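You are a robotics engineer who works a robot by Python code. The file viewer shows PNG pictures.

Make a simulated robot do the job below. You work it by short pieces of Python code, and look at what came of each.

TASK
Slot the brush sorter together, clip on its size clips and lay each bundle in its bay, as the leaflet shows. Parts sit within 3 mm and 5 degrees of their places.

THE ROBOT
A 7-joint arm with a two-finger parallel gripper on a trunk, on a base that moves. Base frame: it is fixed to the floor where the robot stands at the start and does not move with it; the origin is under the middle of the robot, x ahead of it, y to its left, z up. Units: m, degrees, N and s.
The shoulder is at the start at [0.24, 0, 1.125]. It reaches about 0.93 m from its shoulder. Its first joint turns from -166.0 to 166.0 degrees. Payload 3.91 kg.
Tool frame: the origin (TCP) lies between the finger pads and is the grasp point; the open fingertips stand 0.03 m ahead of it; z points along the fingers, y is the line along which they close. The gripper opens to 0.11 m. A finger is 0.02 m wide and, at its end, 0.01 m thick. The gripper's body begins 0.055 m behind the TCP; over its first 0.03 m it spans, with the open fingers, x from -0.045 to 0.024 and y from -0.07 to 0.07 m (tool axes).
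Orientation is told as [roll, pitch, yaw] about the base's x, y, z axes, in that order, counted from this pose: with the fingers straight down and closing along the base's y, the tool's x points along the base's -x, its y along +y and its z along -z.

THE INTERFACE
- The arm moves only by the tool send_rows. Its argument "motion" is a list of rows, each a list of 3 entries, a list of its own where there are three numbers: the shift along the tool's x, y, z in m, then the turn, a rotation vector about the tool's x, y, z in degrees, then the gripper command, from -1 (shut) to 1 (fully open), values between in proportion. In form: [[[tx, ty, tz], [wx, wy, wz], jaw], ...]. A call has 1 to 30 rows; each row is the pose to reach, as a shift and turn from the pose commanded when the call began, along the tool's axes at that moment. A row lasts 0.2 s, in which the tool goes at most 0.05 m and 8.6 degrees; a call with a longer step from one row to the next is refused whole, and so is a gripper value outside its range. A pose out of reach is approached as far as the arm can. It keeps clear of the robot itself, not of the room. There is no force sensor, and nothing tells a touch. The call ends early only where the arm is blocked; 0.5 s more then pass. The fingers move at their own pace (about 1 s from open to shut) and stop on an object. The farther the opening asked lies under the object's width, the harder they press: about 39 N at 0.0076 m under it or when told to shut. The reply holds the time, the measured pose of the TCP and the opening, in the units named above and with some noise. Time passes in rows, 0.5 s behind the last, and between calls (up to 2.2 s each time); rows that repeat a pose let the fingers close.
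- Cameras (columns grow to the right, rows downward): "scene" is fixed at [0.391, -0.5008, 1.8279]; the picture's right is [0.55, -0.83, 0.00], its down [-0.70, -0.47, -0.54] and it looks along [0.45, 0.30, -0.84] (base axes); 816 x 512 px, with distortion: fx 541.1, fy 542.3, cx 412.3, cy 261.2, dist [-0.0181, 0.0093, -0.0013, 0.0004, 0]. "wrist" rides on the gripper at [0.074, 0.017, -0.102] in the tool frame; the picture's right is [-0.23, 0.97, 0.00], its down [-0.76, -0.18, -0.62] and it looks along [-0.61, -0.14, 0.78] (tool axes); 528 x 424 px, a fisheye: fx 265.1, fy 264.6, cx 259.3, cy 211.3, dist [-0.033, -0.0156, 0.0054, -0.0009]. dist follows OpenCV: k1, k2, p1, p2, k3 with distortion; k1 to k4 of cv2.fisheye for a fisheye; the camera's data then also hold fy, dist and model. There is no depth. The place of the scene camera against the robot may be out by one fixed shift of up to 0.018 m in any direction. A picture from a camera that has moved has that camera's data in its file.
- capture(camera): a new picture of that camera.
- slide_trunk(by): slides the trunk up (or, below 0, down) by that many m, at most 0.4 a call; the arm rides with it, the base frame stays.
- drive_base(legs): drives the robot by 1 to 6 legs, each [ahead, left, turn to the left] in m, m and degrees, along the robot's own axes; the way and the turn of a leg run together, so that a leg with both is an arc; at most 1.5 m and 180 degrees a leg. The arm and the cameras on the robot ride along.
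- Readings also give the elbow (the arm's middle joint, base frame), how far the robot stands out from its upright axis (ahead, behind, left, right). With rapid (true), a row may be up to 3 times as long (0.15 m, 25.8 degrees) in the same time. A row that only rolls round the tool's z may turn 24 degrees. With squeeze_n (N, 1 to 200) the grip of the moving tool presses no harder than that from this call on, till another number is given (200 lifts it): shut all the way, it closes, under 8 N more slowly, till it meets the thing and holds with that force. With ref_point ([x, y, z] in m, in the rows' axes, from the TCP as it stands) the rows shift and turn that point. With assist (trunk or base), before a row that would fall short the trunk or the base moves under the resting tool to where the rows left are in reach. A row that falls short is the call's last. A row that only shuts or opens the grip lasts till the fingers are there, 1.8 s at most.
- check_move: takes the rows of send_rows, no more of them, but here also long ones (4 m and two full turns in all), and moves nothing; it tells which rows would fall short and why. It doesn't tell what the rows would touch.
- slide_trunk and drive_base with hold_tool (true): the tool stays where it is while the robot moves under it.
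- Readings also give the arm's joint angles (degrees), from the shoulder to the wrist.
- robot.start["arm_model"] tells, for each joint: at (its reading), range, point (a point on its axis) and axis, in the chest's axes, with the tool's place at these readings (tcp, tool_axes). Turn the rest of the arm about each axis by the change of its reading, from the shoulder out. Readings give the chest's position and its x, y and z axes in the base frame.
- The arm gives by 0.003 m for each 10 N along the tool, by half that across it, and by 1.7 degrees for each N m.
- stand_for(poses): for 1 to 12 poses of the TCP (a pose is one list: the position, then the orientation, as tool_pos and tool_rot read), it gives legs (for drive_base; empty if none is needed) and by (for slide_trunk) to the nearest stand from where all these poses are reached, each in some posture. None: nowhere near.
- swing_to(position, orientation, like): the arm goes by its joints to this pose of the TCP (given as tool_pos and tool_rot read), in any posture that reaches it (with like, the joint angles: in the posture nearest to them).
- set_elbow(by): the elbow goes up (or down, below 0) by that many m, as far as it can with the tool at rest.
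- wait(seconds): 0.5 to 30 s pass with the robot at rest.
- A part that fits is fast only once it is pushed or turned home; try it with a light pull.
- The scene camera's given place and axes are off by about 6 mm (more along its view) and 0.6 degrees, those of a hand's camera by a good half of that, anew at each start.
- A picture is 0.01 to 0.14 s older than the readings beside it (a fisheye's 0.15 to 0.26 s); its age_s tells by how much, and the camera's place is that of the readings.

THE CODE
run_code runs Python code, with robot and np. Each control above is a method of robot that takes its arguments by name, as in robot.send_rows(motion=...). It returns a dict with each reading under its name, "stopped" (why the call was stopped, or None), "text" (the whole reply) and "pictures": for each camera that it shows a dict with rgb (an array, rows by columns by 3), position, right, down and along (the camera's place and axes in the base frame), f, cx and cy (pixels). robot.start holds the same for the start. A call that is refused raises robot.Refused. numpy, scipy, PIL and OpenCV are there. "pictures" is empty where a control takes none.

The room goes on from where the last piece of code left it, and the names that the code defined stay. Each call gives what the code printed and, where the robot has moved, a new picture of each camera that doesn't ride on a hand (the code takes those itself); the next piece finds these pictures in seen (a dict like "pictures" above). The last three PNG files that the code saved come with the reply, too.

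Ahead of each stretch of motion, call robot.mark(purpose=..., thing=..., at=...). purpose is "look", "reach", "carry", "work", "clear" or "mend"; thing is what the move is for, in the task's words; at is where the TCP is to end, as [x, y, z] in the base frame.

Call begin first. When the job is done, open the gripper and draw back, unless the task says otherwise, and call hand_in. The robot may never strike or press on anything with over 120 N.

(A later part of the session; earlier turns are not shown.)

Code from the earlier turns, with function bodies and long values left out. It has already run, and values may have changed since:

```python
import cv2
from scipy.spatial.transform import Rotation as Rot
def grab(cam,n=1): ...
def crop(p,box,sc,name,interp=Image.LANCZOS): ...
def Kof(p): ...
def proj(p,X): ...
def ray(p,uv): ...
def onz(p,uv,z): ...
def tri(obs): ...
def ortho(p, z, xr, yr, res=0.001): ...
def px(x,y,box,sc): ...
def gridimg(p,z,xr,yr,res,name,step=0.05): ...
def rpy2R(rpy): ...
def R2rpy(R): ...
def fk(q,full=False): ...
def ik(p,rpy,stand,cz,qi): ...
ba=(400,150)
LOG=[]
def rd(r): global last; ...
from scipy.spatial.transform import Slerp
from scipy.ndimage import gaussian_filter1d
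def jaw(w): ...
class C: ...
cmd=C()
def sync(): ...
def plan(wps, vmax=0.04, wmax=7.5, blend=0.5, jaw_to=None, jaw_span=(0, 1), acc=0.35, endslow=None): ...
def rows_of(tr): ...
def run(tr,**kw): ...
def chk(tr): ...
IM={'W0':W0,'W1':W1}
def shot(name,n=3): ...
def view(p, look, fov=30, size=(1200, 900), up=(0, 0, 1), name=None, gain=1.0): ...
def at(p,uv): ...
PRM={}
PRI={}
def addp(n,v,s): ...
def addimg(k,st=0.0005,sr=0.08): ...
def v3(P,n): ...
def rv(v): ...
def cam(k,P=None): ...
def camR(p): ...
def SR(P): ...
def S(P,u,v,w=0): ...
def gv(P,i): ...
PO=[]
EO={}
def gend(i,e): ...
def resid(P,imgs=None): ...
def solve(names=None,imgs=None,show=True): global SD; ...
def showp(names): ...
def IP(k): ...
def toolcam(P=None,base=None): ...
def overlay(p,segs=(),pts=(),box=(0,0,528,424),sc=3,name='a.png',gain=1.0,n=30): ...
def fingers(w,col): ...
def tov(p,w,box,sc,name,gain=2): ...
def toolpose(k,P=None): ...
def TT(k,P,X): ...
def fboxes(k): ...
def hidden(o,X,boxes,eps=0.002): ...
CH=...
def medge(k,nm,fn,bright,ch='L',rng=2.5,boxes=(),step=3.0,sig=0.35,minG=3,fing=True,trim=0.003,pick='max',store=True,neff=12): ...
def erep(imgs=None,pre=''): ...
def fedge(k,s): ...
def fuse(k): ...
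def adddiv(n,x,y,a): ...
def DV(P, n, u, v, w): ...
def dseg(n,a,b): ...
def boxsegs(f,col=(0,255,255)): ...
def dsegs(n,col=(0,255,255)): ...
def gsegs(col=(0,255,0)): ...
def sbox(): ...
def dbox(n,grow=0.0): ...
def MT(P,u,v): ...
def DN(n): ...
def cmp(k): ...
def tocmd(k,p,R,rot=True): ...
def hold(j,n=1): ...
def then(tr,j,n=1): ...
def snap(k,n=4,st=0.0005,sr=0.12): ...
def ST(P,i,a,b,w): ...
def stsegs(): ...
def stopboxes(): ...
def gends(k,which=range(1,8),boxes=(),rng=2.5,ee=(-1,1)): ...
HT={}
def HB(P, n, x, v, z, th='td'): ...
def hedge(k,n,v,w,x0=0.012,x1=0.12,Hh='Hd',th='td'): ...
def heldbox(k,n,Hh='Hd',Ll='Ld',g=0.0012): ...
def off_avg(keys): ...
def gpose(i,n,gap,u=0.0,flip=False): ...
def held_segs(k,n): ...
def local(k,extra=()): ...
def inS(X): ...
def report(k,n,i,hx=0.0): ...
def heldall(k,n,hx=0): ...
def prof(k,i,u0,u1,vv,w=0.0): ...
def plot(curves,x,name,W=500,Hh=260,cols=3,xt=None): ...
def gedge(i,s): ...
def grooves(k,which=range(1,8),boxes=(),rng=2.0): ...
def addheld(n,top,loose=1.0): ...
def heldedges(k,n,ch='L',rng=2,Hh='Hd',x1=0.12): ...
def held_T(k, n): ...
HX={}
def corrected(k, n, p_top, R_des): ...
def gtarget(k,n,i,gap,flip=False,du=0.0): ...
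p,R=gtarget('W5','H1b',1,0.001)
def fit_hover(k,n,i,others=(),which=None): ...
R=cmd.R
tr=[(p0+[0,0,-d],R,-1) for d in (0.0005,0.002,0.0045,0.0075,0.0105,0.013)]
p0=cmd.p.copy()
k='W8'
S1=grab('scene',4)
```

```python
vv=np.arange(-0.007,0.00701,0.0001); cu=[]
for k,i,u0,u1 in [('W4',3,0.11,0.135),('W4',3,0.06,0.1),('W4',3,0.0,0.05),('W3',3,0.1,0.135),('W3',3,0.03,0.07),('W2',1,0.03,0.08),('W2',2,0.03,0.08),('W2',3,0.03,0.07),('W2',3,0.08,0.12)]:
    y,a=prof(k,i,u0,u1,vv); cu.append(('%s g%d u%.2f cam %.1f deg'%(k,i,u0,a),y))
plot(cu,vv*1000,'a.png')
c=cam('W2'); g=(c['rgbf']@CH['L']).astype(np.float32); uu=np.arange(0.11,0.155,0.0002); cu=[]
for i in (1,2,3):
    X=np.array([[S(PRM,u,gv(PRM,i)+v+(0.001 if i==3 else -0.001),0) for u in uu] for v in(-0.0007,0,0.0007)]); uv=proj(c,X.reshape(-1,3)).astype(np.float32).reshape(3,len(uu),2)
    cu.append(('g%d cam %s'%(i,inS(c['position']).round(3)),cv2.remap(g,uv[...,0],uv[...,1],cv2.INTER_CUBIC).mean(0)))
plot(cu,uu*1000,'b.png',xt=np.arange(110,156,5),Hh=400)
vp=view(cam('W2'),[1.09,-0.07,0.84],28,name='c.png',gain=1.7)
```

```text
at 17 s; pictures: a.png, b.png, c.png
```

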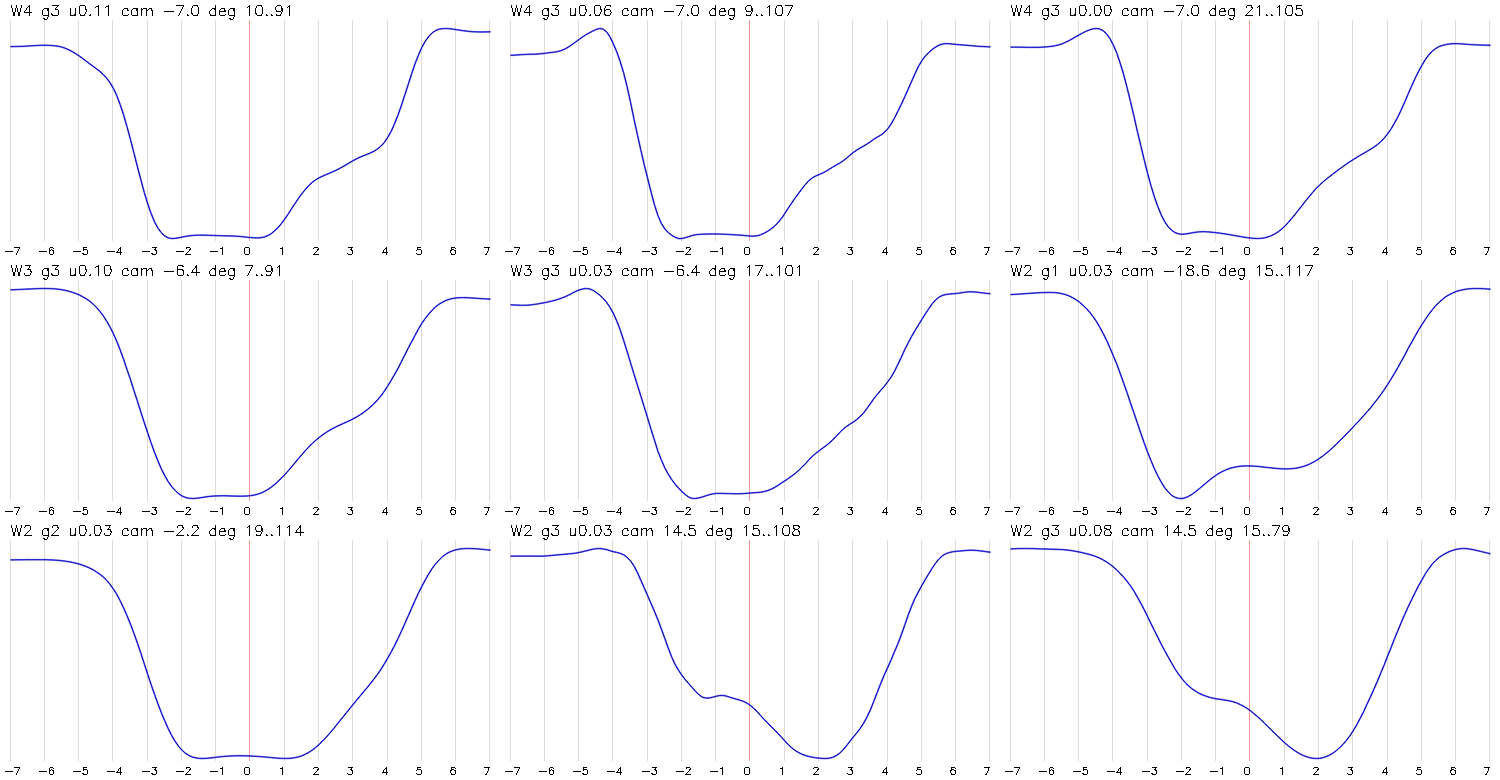

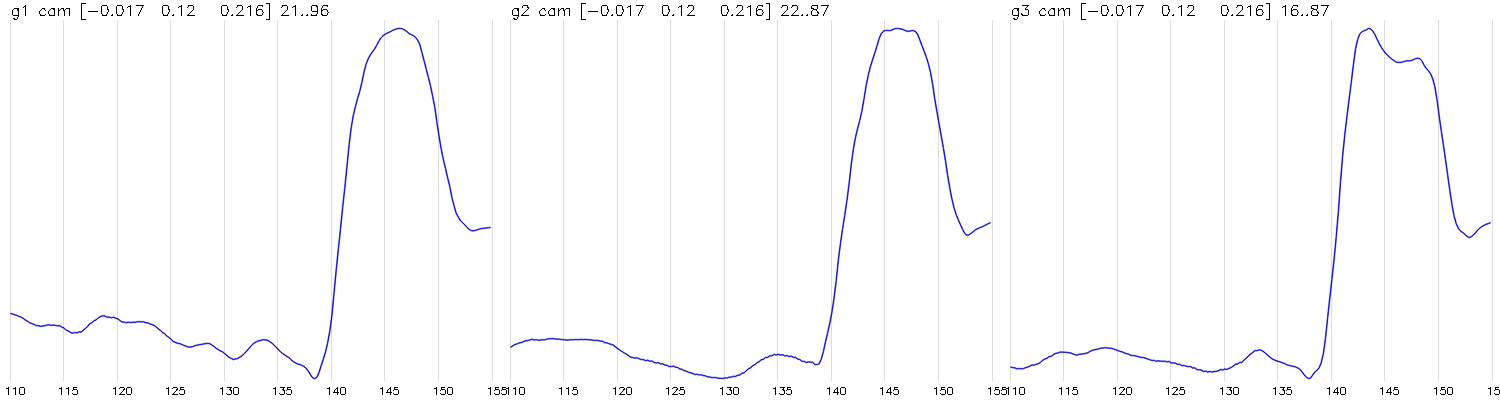

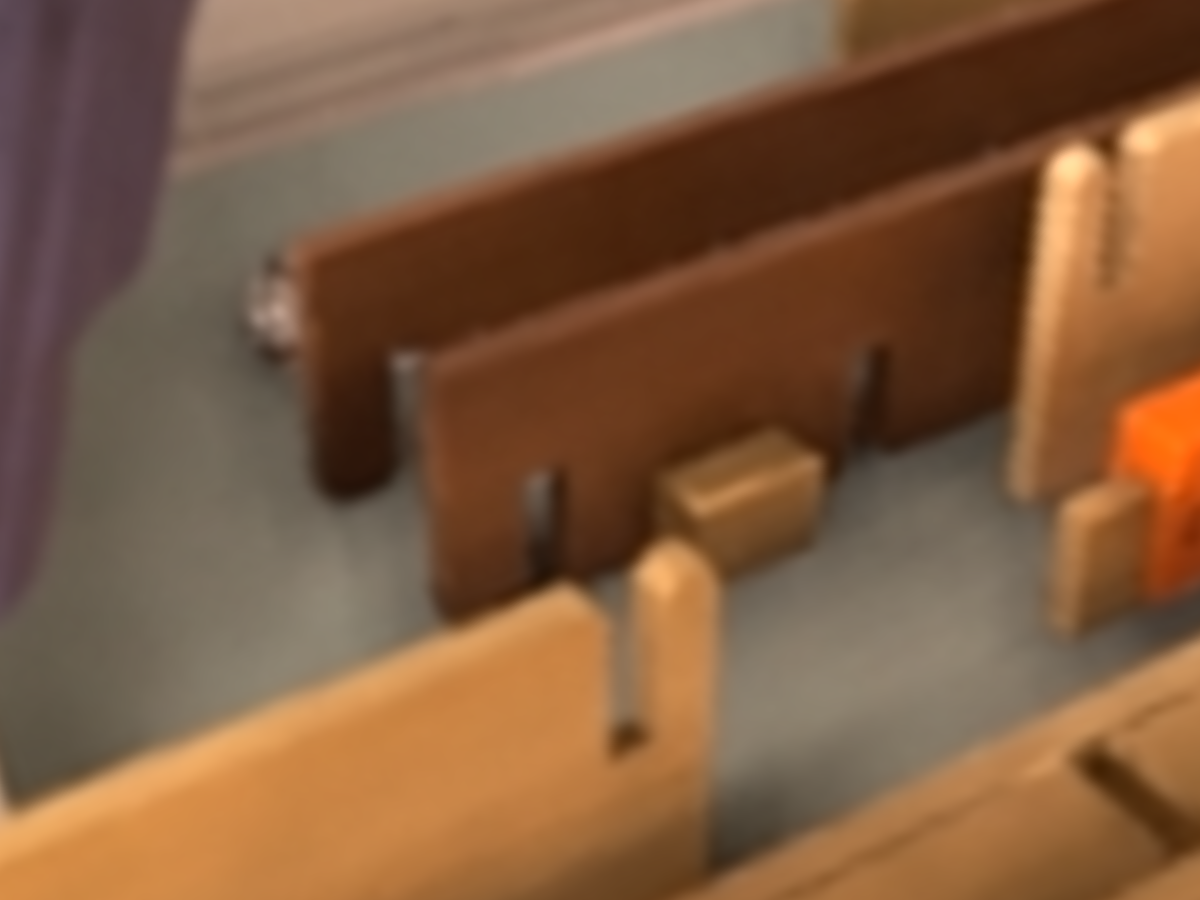

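```python
c0=cam('S0')
def fromview(vp,k,uv): return proj(cam(k),vp['position']+ray(vp,uv)[0])[0]
print('R1 TL',tri([(c0,px(132,213,ba,6)),(vp,(432,352))]))
print('R1 BL',tri([(c0,px(125,292,ba,6)),(vp,(442,622))]))
print('R2 TL',tri([(c0,px(188,150,ba,6)),(vp,(300,245))]))
print('R1 slot top',tri([(c0,px(157,271,ba,6)),(vp,(548,468))]),tri([(c0,px(295,345,ba,6)),(vp,(875,345))]))
print('R1 TR',onz(c0,px(1115,728,ba,6),0.866),'R2 TR',onz(c0,px(1158,652,ba,6),0.866))
# notch of D1
print('notch floor front', [ (lambda v:(vp['position']+v*((DV(PRM,'D1',-1,1,0)-vp['position'])@np.array([np.sin(PRM['D1_a']),-np.cos(PRM['D1_a']),0]))/(v@np.array([np.sin(PRM['D1_a']),-np.cos(PRM['D1_a']),0])))-DV(PRM,'D1',-1,1,0))(ray(vp,uv)[0]) for uv in [(613,758),(652,740),(600,612),(650,590),(720,590)]])
```

```text
R1 TL (array([ 1.0937, -0.0442,  0.8645]), [array([ 0.1, -0.6]), array([6.7, 7.5])])
R1 BL (array([ 1.0921, -0.0425,  0.8162]), [array([ 0.1, -0.5]), array([5.3, 6.6])])
R2 TL (array([ 1.1338, -0.0447,  0.8634]), [array([ 0. , -0.3]), array([3.6, 3.7])])
R1 slot top (array([ 1.0887, -0.0594,  0.8418]), [array([-0.,  0.]), array([-0.3, -0.4])]) (array([ 1.0885, -0.1242,  0.8398]), [array([-0. ,  0.1]), array([-0.6, -0.8])])
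R1 TR [[ 1.0837 -0.4668  0.866 ]] R2 TR [[ 1.122  -0.4665  0.866 ]]
notch floor front [array([0.0005, 0.0149, 0.039 ]), array([0.0003, 0.0092, 0.039 ]), array([0.0006, 0.0168, 0.0628]), array([0.0003, 0.0098, 0.063 ]), array([-0.    , -0.0005,  0.0584])]
at 17 s; pictures: none, as the robot has not moved
```

```python
robot.mark(purpose='work',thing='divider',at=[float(cmd.p[0]),float(cmd.p[1]),0.8895])
p0=cmd.p.copy(); zr=0.8868
run([(np.r_[p0[:2],z],cmd.R,-1) for z in (0.883,zr,zr+0.0027)])
k='W9'; snap(k); addheld('H1f',-0.0046,0.7); fit_hover(k,'H1f',1)
```

```text
t 17.7 stop None pos [0.8629, 0.1766, 0.8886] rot [0.3, 0.2, -2.1] w 0.0054 q [-105.4, 84.7, 90.7, 116.0, 95.4, 91.8, 171.6] base [0.3238, -0.1486, 0.3] chest z 1.1209
   rows 3 err mm [-0.6  0.5 -0.9] deg [ 0.09 -0.05 -0.06]
((61, 0.03, 0.15), (26, 1.86, 0.08))
W9 fit [0.8634 0.1779 0.887 ] [ 0.61  0.12 -1.88] | read [-0.5 -1.3  1.6] [-0.3   0.09 -0.22] | cmd [ 0.1 -1.8  2.5] [-0.4   0.14 -0.16]
W9/g2-1 n75 -0.07±0.12 | W9/g2+1 n77 -0.09±0.23 | W9/g3-1 n74 0.15±0.21 | W9/g3+1 n77 0.34±0.08 | W9/g4-1 n57 0.06±0.10 | W9/g4+1 n60 0.30±0.09 | W9/g5-1 n46 0.03±0.06 | W9/g5+1 n47 -0.00±0.11 | W9/g6-1 n33 0.08±0.08 | W9/g6+1 n35 -0.47±0.07 | W9/g7-1 n23 0.15±0.10 | W9/g7+1 n23 -0.79±0.08 | W9/Htb n61 0.19±0.16 | W9/Hbf n26 -0.41±0.06 | 
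H1f_hy=-0.45(0.07)  H1f_h_a=-0.03(0.06)  H1f_h_l=-0.96(0.07)  
bottom end [139.02  -0.32 -10.49]
bottom end [-139.65    0.62   -9.8 ]
top mid [-0.16  0.58 52.74]
at 18 s; pictures: scene
```

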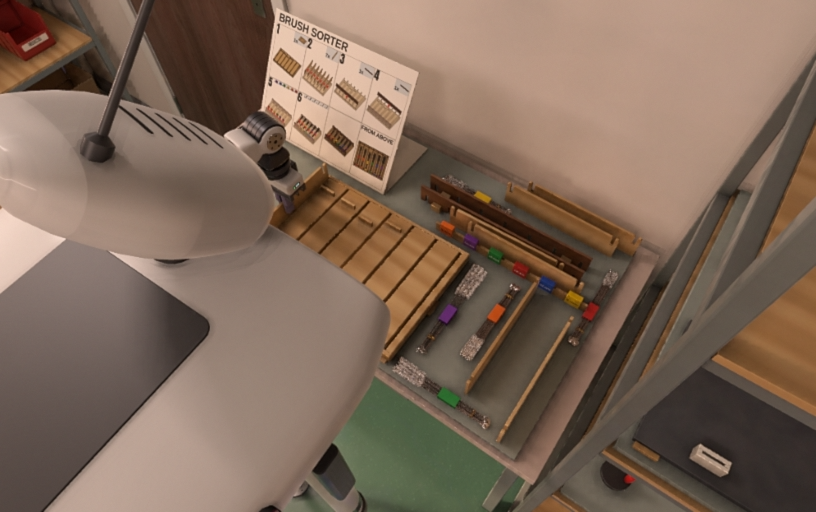

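```python
def gray(k): return np.clip(IM[k]['rgbf']@CH['L']*1.5,0,255).astype(np.uint8)
def flow(k1,k2,pts,win=15):
    a=np.float32(pts).reshape(-1,1,2)
    b,st,err=cv2.calcOpticalFlowPyrLK(gray(k1),gray(k2),a,None,winSize=(win,win),maxLevel=2,criteria=(3,60,0.001))
    return b.reshape(-1,2)
crop(IM['W8'],(0,0,528,300),3,'a.png'); crop(IM['W9'],(0,0,528,300),3,'b.png')
S3=grab('scene',6); IM['S3']=S3
d=np.clip(128+3*(S3['rgbf']-IM['S2']['rgbf']),0,255).astype(np.uint8)
crop(d,(250,130,490,370),5,'c.png')
```

```text
at 18 s; pictures: a.png, b.png, c.png
```

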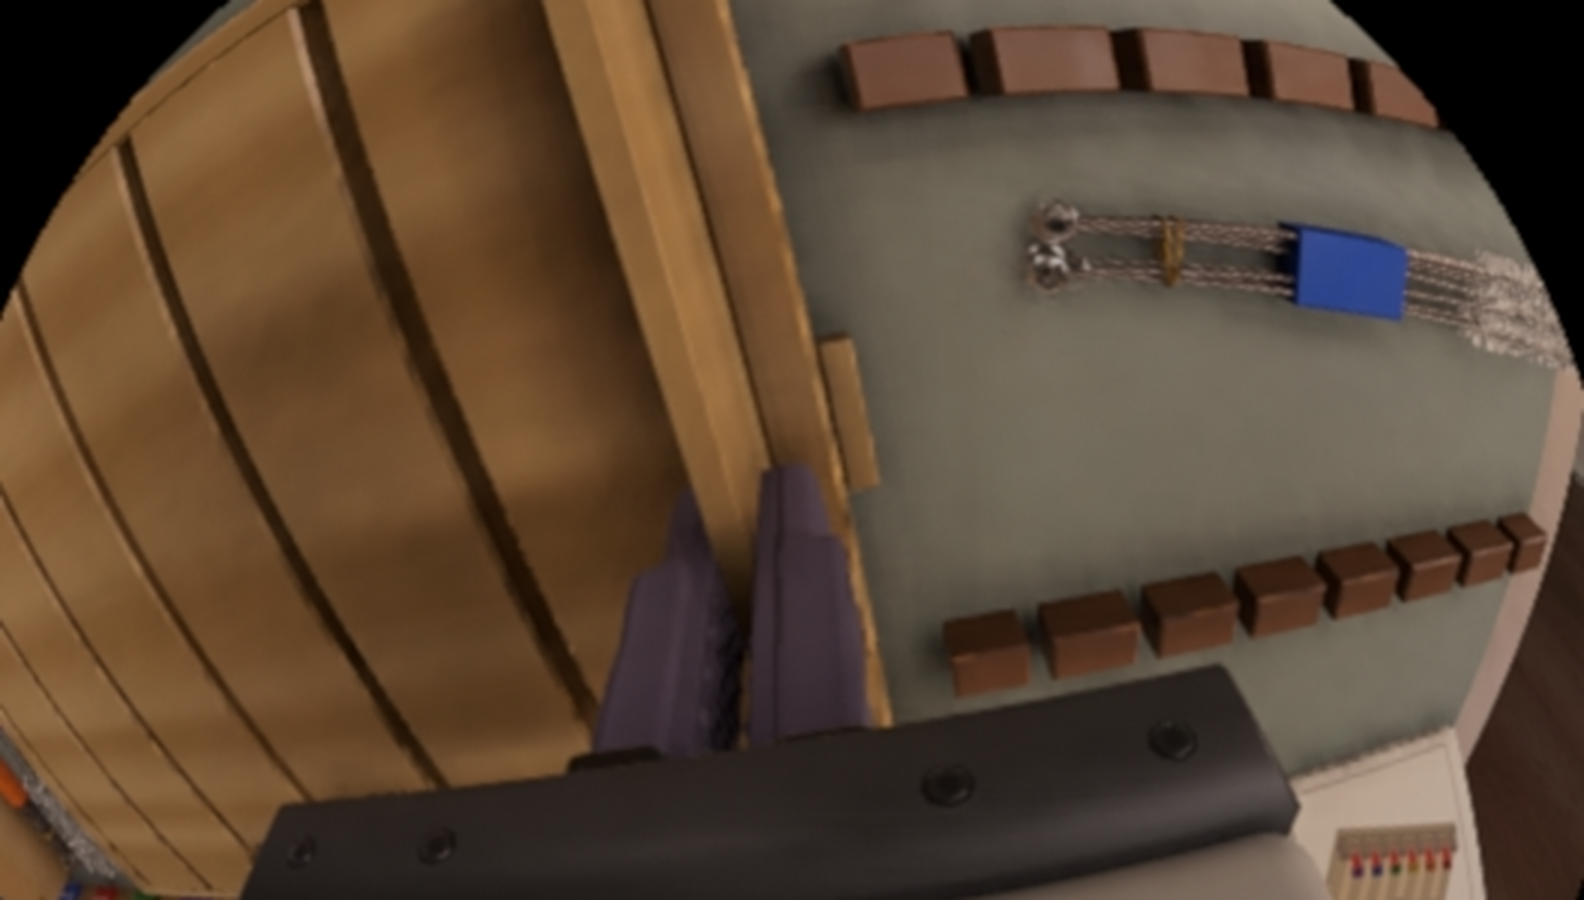

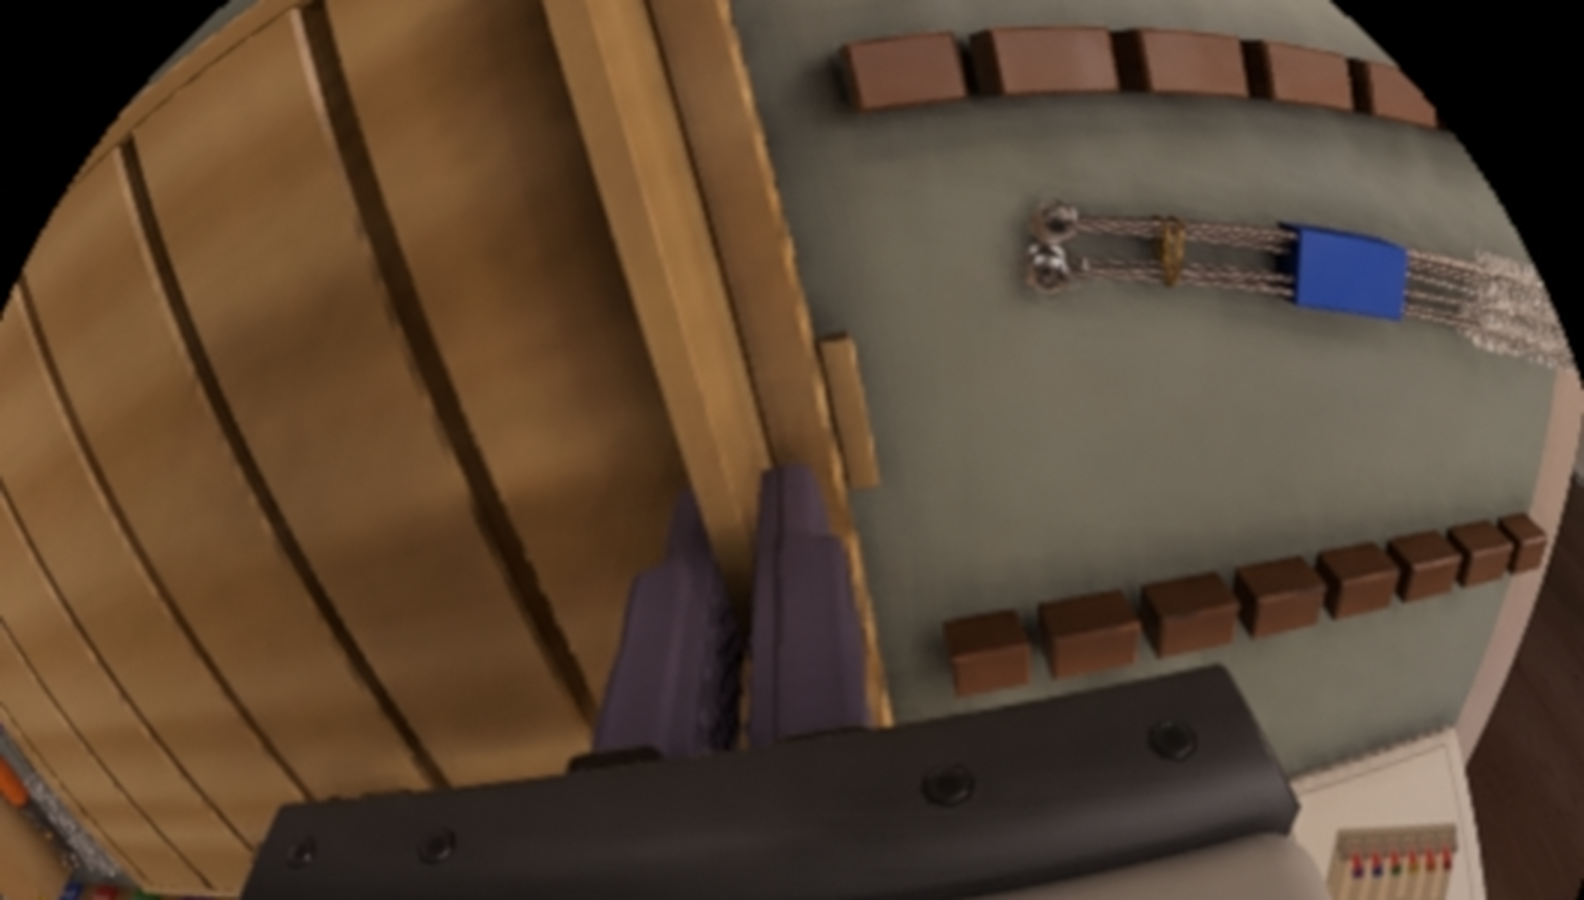

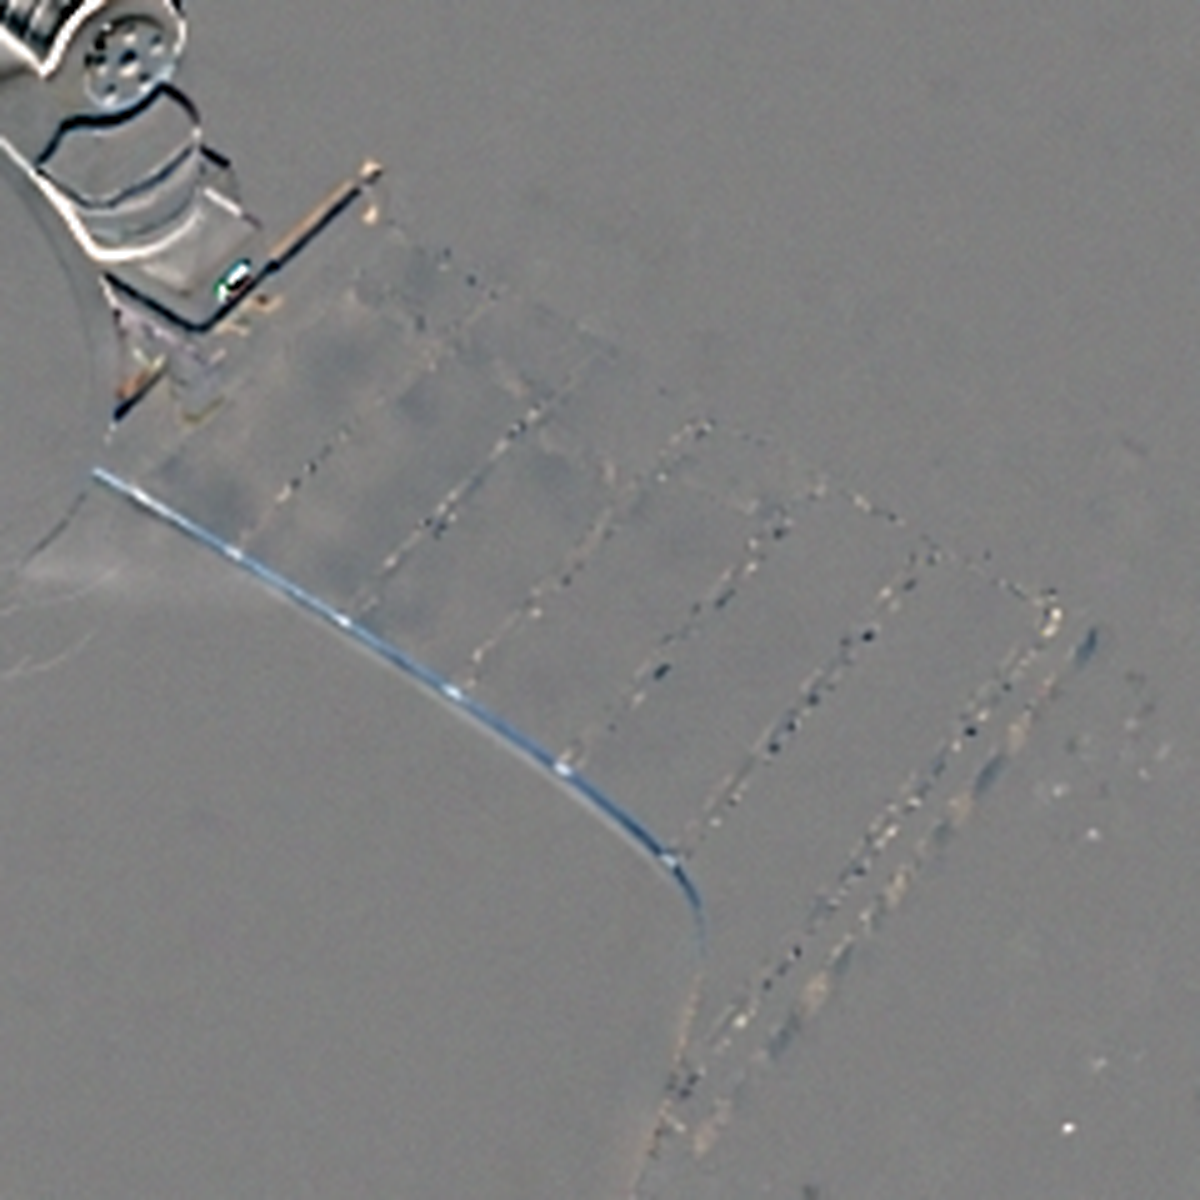

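```python
k='W10'; p=snap(k); print(p['age_s'],p['raw']['position'],IM['W9']['raw']['position'],IM['W9']['age_s'])
pts=[(345,88),(432,90),(320,210),(415,195),(500,178),(283,25),(370,20),(283,138),(103,5),(42,48)]
for a,b in(('W8','W9'),('W9','W10'),('W7','W8')):
    print(a,b,(flow(a,b,pts)-pts).round(2).tolist())
addheld('H1g',-0.0046,0.7); fit_hover(k,'H1g',1)
```

```text
0.233 [0.7909 0.1957 0.9918] [0.7909 0.1957 0.9918] 0.233
W8 W9 [[0.05, 0.13], [-0.04, 0.05], [0.36, -0.34], [0.06, -0.04], [0.08, 0.14], [0.16, 0.35], [-0.3, -0.46], [-0.02, -0.62], [0.75, 0.19], [0.76, -0.47]]
W9 W10 [[-0.03, -0.01], [-0.03, -0.01], [0.16, 0.03], [-0.01, 0.05], [0.0, 0.03], [-0.04, 0.2], [0.0, -0.27], [0.05, 0.2], [-0.01, -0.07], [-0.02, -0.02]]
W7 W8 [[0.64, -0.09], [1.0, 0.24], [-0.04, 0.77], [0.53, 0.55], [0.65, 0.37], [0.12, -1.17], [1.56, 2.56], [-0.41, -0.87], [-1.86, -0.38], [-1.63, 1.59]]
((61, -0.01, 0.13), (2, 2.01, 0.03))
W10 fit [0.8634 0.1779 0.887 ] [ 0.61  0.12 -1.88] | read [-0.5 -1.3  1.6] [-0.3   0.1  -0.22] | cmd [ 0.1 -1.8  2.5] [-0.4   0.14 -0.16]
W10/g2-1 n76 -0.06±0.14 | W10/g2+1 n77 -0.10±0.22 | W10/g3-1 n74 0.16±0.09 | W10/g3+1 n77 0.33±0.08 | W10/g4-1 n57 0.07±0.10 | W10/g4+1 n60 0.31±0.09 | W10/g5-1 n46 0.02±0.06 | W10/g5+1 n47 -0.01±0.11 | W10/g6-1 n33 0.09±0.08 | W10/g6+1 n35 -0.47±0.08 | W10/g7-1 n23 0.15±0.11 | W10/g7+1 n23 -0.77±0.08 | W10/Htb n61 0.01±0.14 | W10/Hbf n2 -1.67±0.03 | 
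H1g_hy=-0.08(0.09)  H1g_h_a=-0.05(0.06)  H1g_h_l=-0.17(0.13)  
bottom end [139.03   0.69 -10.48]
bottom end [-139.64    1.52   -9.79]
top mid [-0.15  0.67 52.74]
at 18 s; pictures: none, as the robot has not moved
```

```python
rd(robot.wait(seconds=0.5))
k='W11'; p=snap(k); print(p['age_s'],p['raw']['position'])
for a,b in(('W9','W11'),): print(a,b,(flow(a,b,pts)-pts).round(2).tolist())
addheld('H1h',-0.0046,0.7); fit_hover(k,'H1h',1)
IM['S4']=grab('scene',4)
sp=[(297,185),(275,141),(323,164),(285,200)]
for a,b in(('S2','S3'),('S3','S4'),('S1','S2')): print(a,b,(flow(a,b,sp,11)-sp).round(2).tolist())
X=np.array([[0.86,0.12,0.96],[0.86,0.15,1.09],[1.0,0.175,0.89]]); print(proj(cam('S2'),X+[0,0,0.001])-proj(cam('S2'),X))
for l in LOG: print(l['t'],end=' ')
```

```text
t 18.2 stop None pos [0.863, 0.1766, 0.8886] rot [0.3, 0.2, -2.1] w 0.0054 q [-105.4, 84.7, 90.8, 116.0, 95.4, 91.8, 171.6] base [0.3238, -0.1486, 0.3] chest z 1.121
0.209 [0.791  0.1957 0.9918]
W9 W11 [[-1.33, -0.78], [-1.86, -1.03], [-1.51, -1.48], [-1.0, -1.52], [-1.32, -1.23], [-0.57, 0.23], [-1.69, -0.3], [0.24, 1.47], [1.84, 0.21], [1.68, -1.39]]
((61, 0.16, 0.16), (44, 0.42, 0.11))
W11 fit [0.8634 0.1776 0.8882] [ 0.44  0.17 -1.86] | read [-0.4 -1.   0.4] [-0.14  0.04 -0.24] | cmd [ 0.1 -1.5  1.3] [-0.23  0.09 -0.18]
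W11/g2-1 n73 -0.10±0.27 | W11/g2+1 n77 0.05±0.32 | W11/g3-1 n76 -0.03±0.10 | W11/g3+1 n77 0.17±0.08 | W11/g4-1 n59 -0.05±0.08 | W11/g4+1 n60 0.16±0.07 | W11/g5-1 n45 0.00±0.07 | W11/g5+1 n47 -0.06±0.09 | W11/g6-1 n34 0.21±0.08 | W11/g6+1 n35 -0.36±0.06 | W11/g7-1 n23 0.31±0.10 | W11/g7+1 n23 -0.57±0.07 | W11/Htb n61 0.18±0.10 | W11/Hbf n44 -0.31±0.06 | 
H1h_hy=-0.35(0.07)  H1h_h_a=-0.09(0.06)  H1h_h_l=-0.89(0.07)  
bottom end [138.98  -0.44  -9.36]
bottom end [-139.69    0.08   -8.43]
top mid [-0.15  0.36 53.99]
S2 S3 [[0.18, -1.63], [-0.4, -1.51], [-0.48, -0.29], [-0.31, -1.05]]
S3 S4 [[0.18, -0.24], [-0.01, -0.02], [0.0, -0.02], [0.0, -0.01]]
S1 S2 [[2.2, 5.68], [2.76, 6.68], [4.28, 2.62], [1.72, 4.71]]
[[-0.086  -0.3071]
 [-0.113  -0.3762]
 [-0.0598 -0.2926]]
2.6 4.6 7.5 9.6 13.6 14.6 16.1 16.8 17.7 18.2
at 18 s; pictures: scene
```

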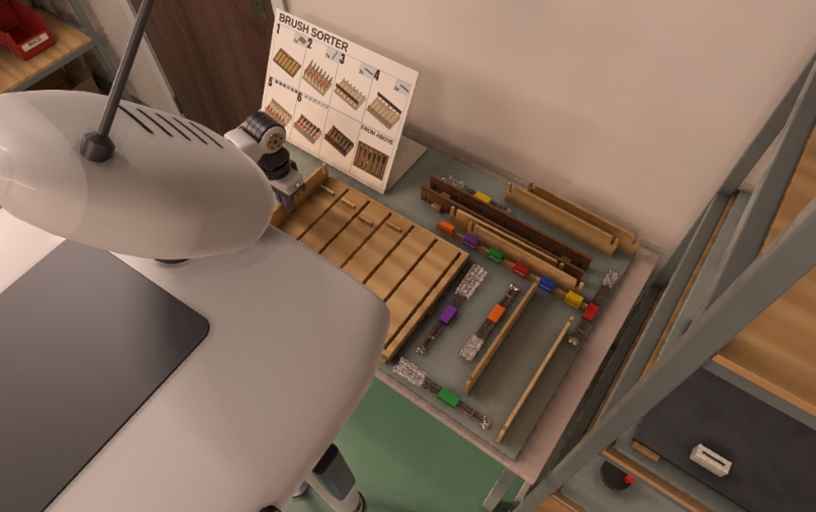

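```python
robot.mark(purpose='work',thing='divider',at=[float(cmd.p[0]),float(cmd.p[1]),0.885])
p0=cmd.p.copy()
run([(np.r_[p0[:2],z],cmd.R,-1) for z in (0.886,0.882,0.878,0.8745,0.872,0.872)])
k='W12'; snap(k); addheld('H1i',-0.0046,0.7); fit_hover(k,'H1i',1)
print((flow('W8','W12',pts)-pts).round(2).tolist())
```

```text
t 19.5 stop None pos [0.8642, 0.176, 0.8862] rot [0.5, -0.1, -2.1] w 0.0055 q [-105.2, 84.5, 91.4, 115.8, 96.0, 91.3, 171.7] base [0.3238, -0.1487, 0.3] chest z 1.1216
   rows 6 err mm [ 0.7 -0.1 14.2] deg [ 0.29 -0.35 -0.06]
((61, -0.02, 0.13), None)
W12 fit [0.864  0.1773 0.8851] [ 0.75 -0.02 -1.86] | read [ 0.2 -1.3  1.1] [-0.25 -0.07 -0.24] | cmd [ -0.5  -1.2 -13.1] [-0.54  0.28 -0.18]
W12/g2-1 n80 -0.11±0.13 | W12/g2+1 n78 0.05±0.27 | W12/g3-1 n75 -0.00±0.42 | W12/g3+1 n76 0.15±0.06 | W12/g4-1 n58 -0.02±0.10 | W12/g4+1 n59 0.17±0.08 | W12/g5-1 n44 0.06±0.10 | W12/g5+1 n45 -0.02±0.09 | W12/g6-1 n33 0.25±0.09 | W12/g6+1 n34 -0.33±0.09 | W12/g7-1 n22 0.46±0.13 | W12/g7+1 n23 -0.52±0.09 | W12/Htb n61 -0.02±0.12 | 
H1i_hy=-0.01(0.09)  H1i_h_a=-0.07(0.07)  H1i_h_l=0.00(0.14)  
bottom end [139.76   0.54 -12.05]
bottom end [-138.91    1.17  -12.02]
top mid [ 0.43  0.08 50.84]
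[[-0.29, -0.53], [-0.48, -0.59], [-0.22, -0.44], [-0.17, -0.61], [-0.52, -0.77], [-0.2, -0.29], [-0.38, -0.69], [0.21, 1.0], [-0.48, -0.26], [-0.49, 0.36]]
at 20 s; pictures: scene
```

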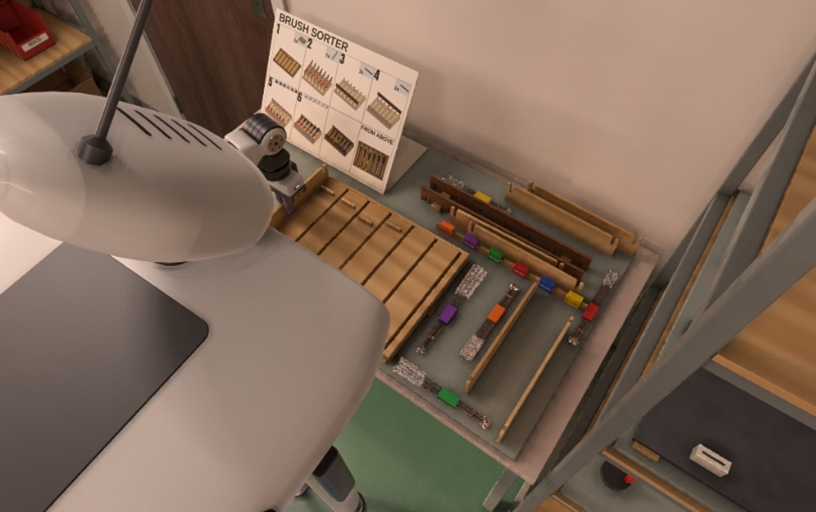

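```python
robot.mark(purpose='work',thing='divider',at=[float(cmd.p[0]),float(cmd.p[1]),0.889])
p0=cmd.p.copy()
run([(np.r_[p0[:2],z],cmd.R,-1) for z in (0.878,0.885,0.889,0.8895,0.8895)])
k='W13'; snap(k); addheld('H1j',-0.0046,0.7); fit_hover(k,'H1j',1)
print((flow('W11','W13',pts)-pts).round(2).tolist())
```

```text
t 20.6 stop None pos [0.8636, 0.1761, 0.8887] rot [0.3, 0.1, -2.1] w 0.0054 q [-105.3, 85.0, 90.9, 116.0, 95.2, 91.6, 171.6] base [0.3238, -0.1486, 0.3] chest z 1.1196
   rows 5 err mm [ 0.1  0.  -0.8] deg [ 0.09 -0.15 -0.06]
((61, 0.16, 0.17), (44, 0.46, 0.12))
W13 fit [0.8639 0.1778 0.8889] [ 0.54  0.16 -1.86] | read [-0.3 -1.7 -0.2] [-0.25 -0.05 -0.24] | cmd [-0.4 -1.8  0.6] [-0.34  0.1  -0.18]
W13/g2-1 n71 -0.13±0.11 | W13/g2+1 n77 -0.01±0.30 | W13/g3-1 n76 0.07±0.09 | W13/g3+1 n77 0.27±0.08 | W13/g4-1 n59 0.00±0.09 | W13/g4+1 n60 0.25±0.07 | W13/g5-1 n46 0.03±0.07 | W13/g5+1 n47 -0.01±0.09 | W13/g6-1 n34 0.17±0.08 | W13/g6+1 n35 -0.37±0.06 | W13/g7-1 n23 0.26±0.10 | W13/g7+1 n23 -0.62±0.06 | W13/Htb n61 0.18±0.10 | W13/Hbf n44 -0.33±0.06 | 
H1j_hy=-0.35(0.07)  H1j_h_a=-0.10(0.06)  H1j_h_l=-0.90(0.07)  
bottom end [139.44  -0.08  -8.68]
bottom end [-139.22    0.42   -7.8 ]
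top mid [ 0.31  0.6  54.64]
[[0.03, -0.56], [0.01, -0.44], [-0.04, -0.17], [0.11, -0.24], [0.1, -0.27], [-0.14, -0.46], [0.06, 0.08], [-0.0, 0.01], [-0.2, -0.42], [-0.05, -0.0]]
at 21 s; pictures: scene
```

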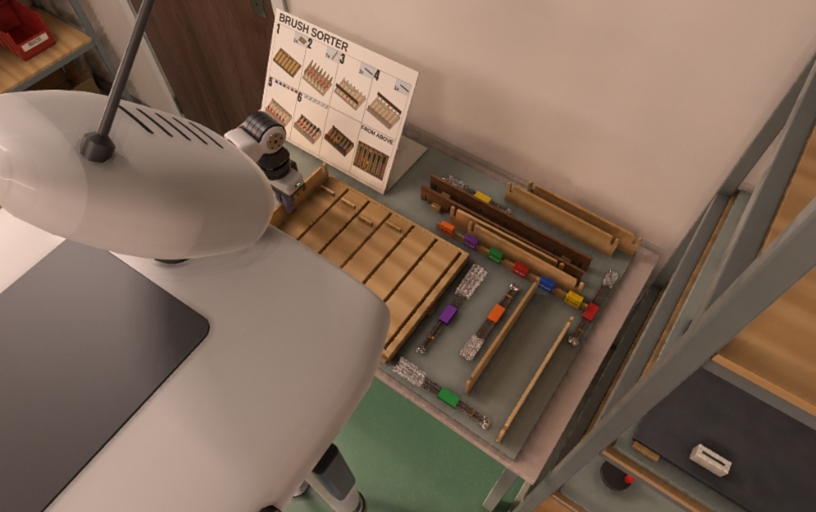

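```python
def drop(keys):
    global PO
    for kk in [e for e in EO if e[0] in keys]: EO.pop(kk)
    PO=[o for o in PO if o[0] not in keys]
def setsig(k,st,sr):
    for a in 'xyz': PRI[k+'_t'+a]=(0,st); PRI[k+'_r'+a]=(0,np.radians(sr))
drop(['W7','W8','W9','W10','W12','W13']); EO.pop(('W11','Hbf'),None)
for n in list(PRM):
    if n.split('_')[0] in('W7','W8','W9','W10','W12','W13','H1d','H1e','H1f','H1g','H1i','H1j'): PRM.pop(n); PRI.pop(n)
for kk in('W2','W3','W5','W6'): setsig(kk,0.0009,0.2)
def plan(wps,vmax=0.042,wmax=7.8,blend=0.55,jaw_to=None,jaw_span=(0,1),acc=0.35,settle=True,start=None):
    p_,R_,j_=start if start is not None else (cmd.p,cmd.R,cmd.j)
    Ps=[p_]+[np.array(w[0],float) for w in wps]
    Rs=[R_]+[(rpy2R(w[1]) if np.ndim(w[1])==1 else w[1]) for w in wps]
    vs=[(w[2] if len(w)>2 else vmax) for w in wps]; Sx=[0]
    for i in range(len(wps)):
        ang=np.degrees(Rot.from_matrix(Rs[i+1]@Rs[i].T).magnitude())
        Sx.append(Sx[-1]+max(np.linalg.norm(Ps[i+1]-Ps[i])/vs[i],ang/wmax,1e-3))
    s=np.linspace(0,Sx[-1],max(int(Sx[-1]/0.02),10)); ds=s[1]
    P=np.stack([np.interp(s,Sx,np.array(Ps)[:,k]) for k in range(3)],1)
    Q=Slerp(Sx,Rot.from_matrix(Rs))(np.clip(s,0,Sx[-1])).as_quat()
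    for i in range(1,len(Q)):
        if Q[i]@Q[i-1]<0: Q[i]*=-1
    A=np.c_[P,Q]
    if blend>0 and len(wps)>1:
        n=min(int(4*blend/ds)+1,len(A)-1)
        B=np.r_[2*A[0]-A[n:0:-1],A,2*A[-1]-A[-2:-n-2:-1]]
        A=gaussian_filter1d(B,blend/ds,axis=0,mode='nearest')[n:-n]; A[-1]=np.r_[P[-1],Q[-1]]
    L=Sx[-1]; N=1
    while True:
        v=np.minimum(1,np.minimum(acc*np.arange(1,N+1),acc*np.arange(N,0,-1)))
        if settle: v=np.r_[v,0.06,0.002]
        if v.sum()>=L: break
        N+=1
    u=np.cumsum(v)/v.sum(); out=[]; N=len(v)
    for k,x in enumerate(u):
        a=np.array([np.interp(x*L,s,A[:,c]) for c in range(7)])
        j=j_ if jaw_to is None else j_+(jaw_to-j_)*float(np.clip(((k+1)/N-jaw_span[0])/(jaw_span[1]-jaw_span[0]),0,1))
        out.append((a[:3],Rot.from_quat(a[3:]).as_matrix(),j))
    return out
robot.mark(purpose='clear',thing='divider',at=[float(cmd.p[0]),float(cmd.p[1]),0.886])
p0=np.r_[cmd.p[:2],0.8858]; R=rv([np.radians(-0.3),0,0])@cmd.R
run([(p0+[0,0,0.001],R,-1),(p0,R,-1),(p0,R,jaw(0.026))])
tgt=np.array([PRM['D6_x']-0.035,PRM['D6_y'],1.02])
robot.mark(purpose='reach',thing='divider',at=[float(a) for a in tgt])
tr=plan([(cmd.p+[0,0,0.05],cmd.R,0.03),(tgt,[0,0,-1.3])])
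run(tr)
k='W14'; snap(k)
overlay(cam(k),gsegs()+sum([dsegs(n) for n in('D4','D5','D6','D7')],[]),name='a.png',gain=1.3)
crop(IM[k],(0,0,528,424),3,'b.png')
```

```text
t 21.7 stop None pos [0.8639, 0.1763, 0.8854] rot [-0.1, 0.1, -2.0] w 0.0263 q [-105.3, 84.7, 91.3, 115.6, 95.2, 91.3, 171.9] base [0.3238, -0.1486, 0.3] chest z 1.1197
   rows 3 err mm [ 0.4  0.2 -0.4] deg [-0.01 -0.13  0.04]
t 25.9 stop None pos [0.8307, -0.3859, 1.0198] rot [0.2, 0.2, -1.4] w 0.0263 q [-25.9, 107.9, 79.5, 129.4, 69.5, 86.7, 77.2] base [0.3238, -0.1486, 0.3] chest z 1.117
   rows 20 err mm [ 0.1  0.5 -0.2] deg [ 0.2  0.2 -0.1]
at 26 s; pictures: scene, a.png, b.png
```

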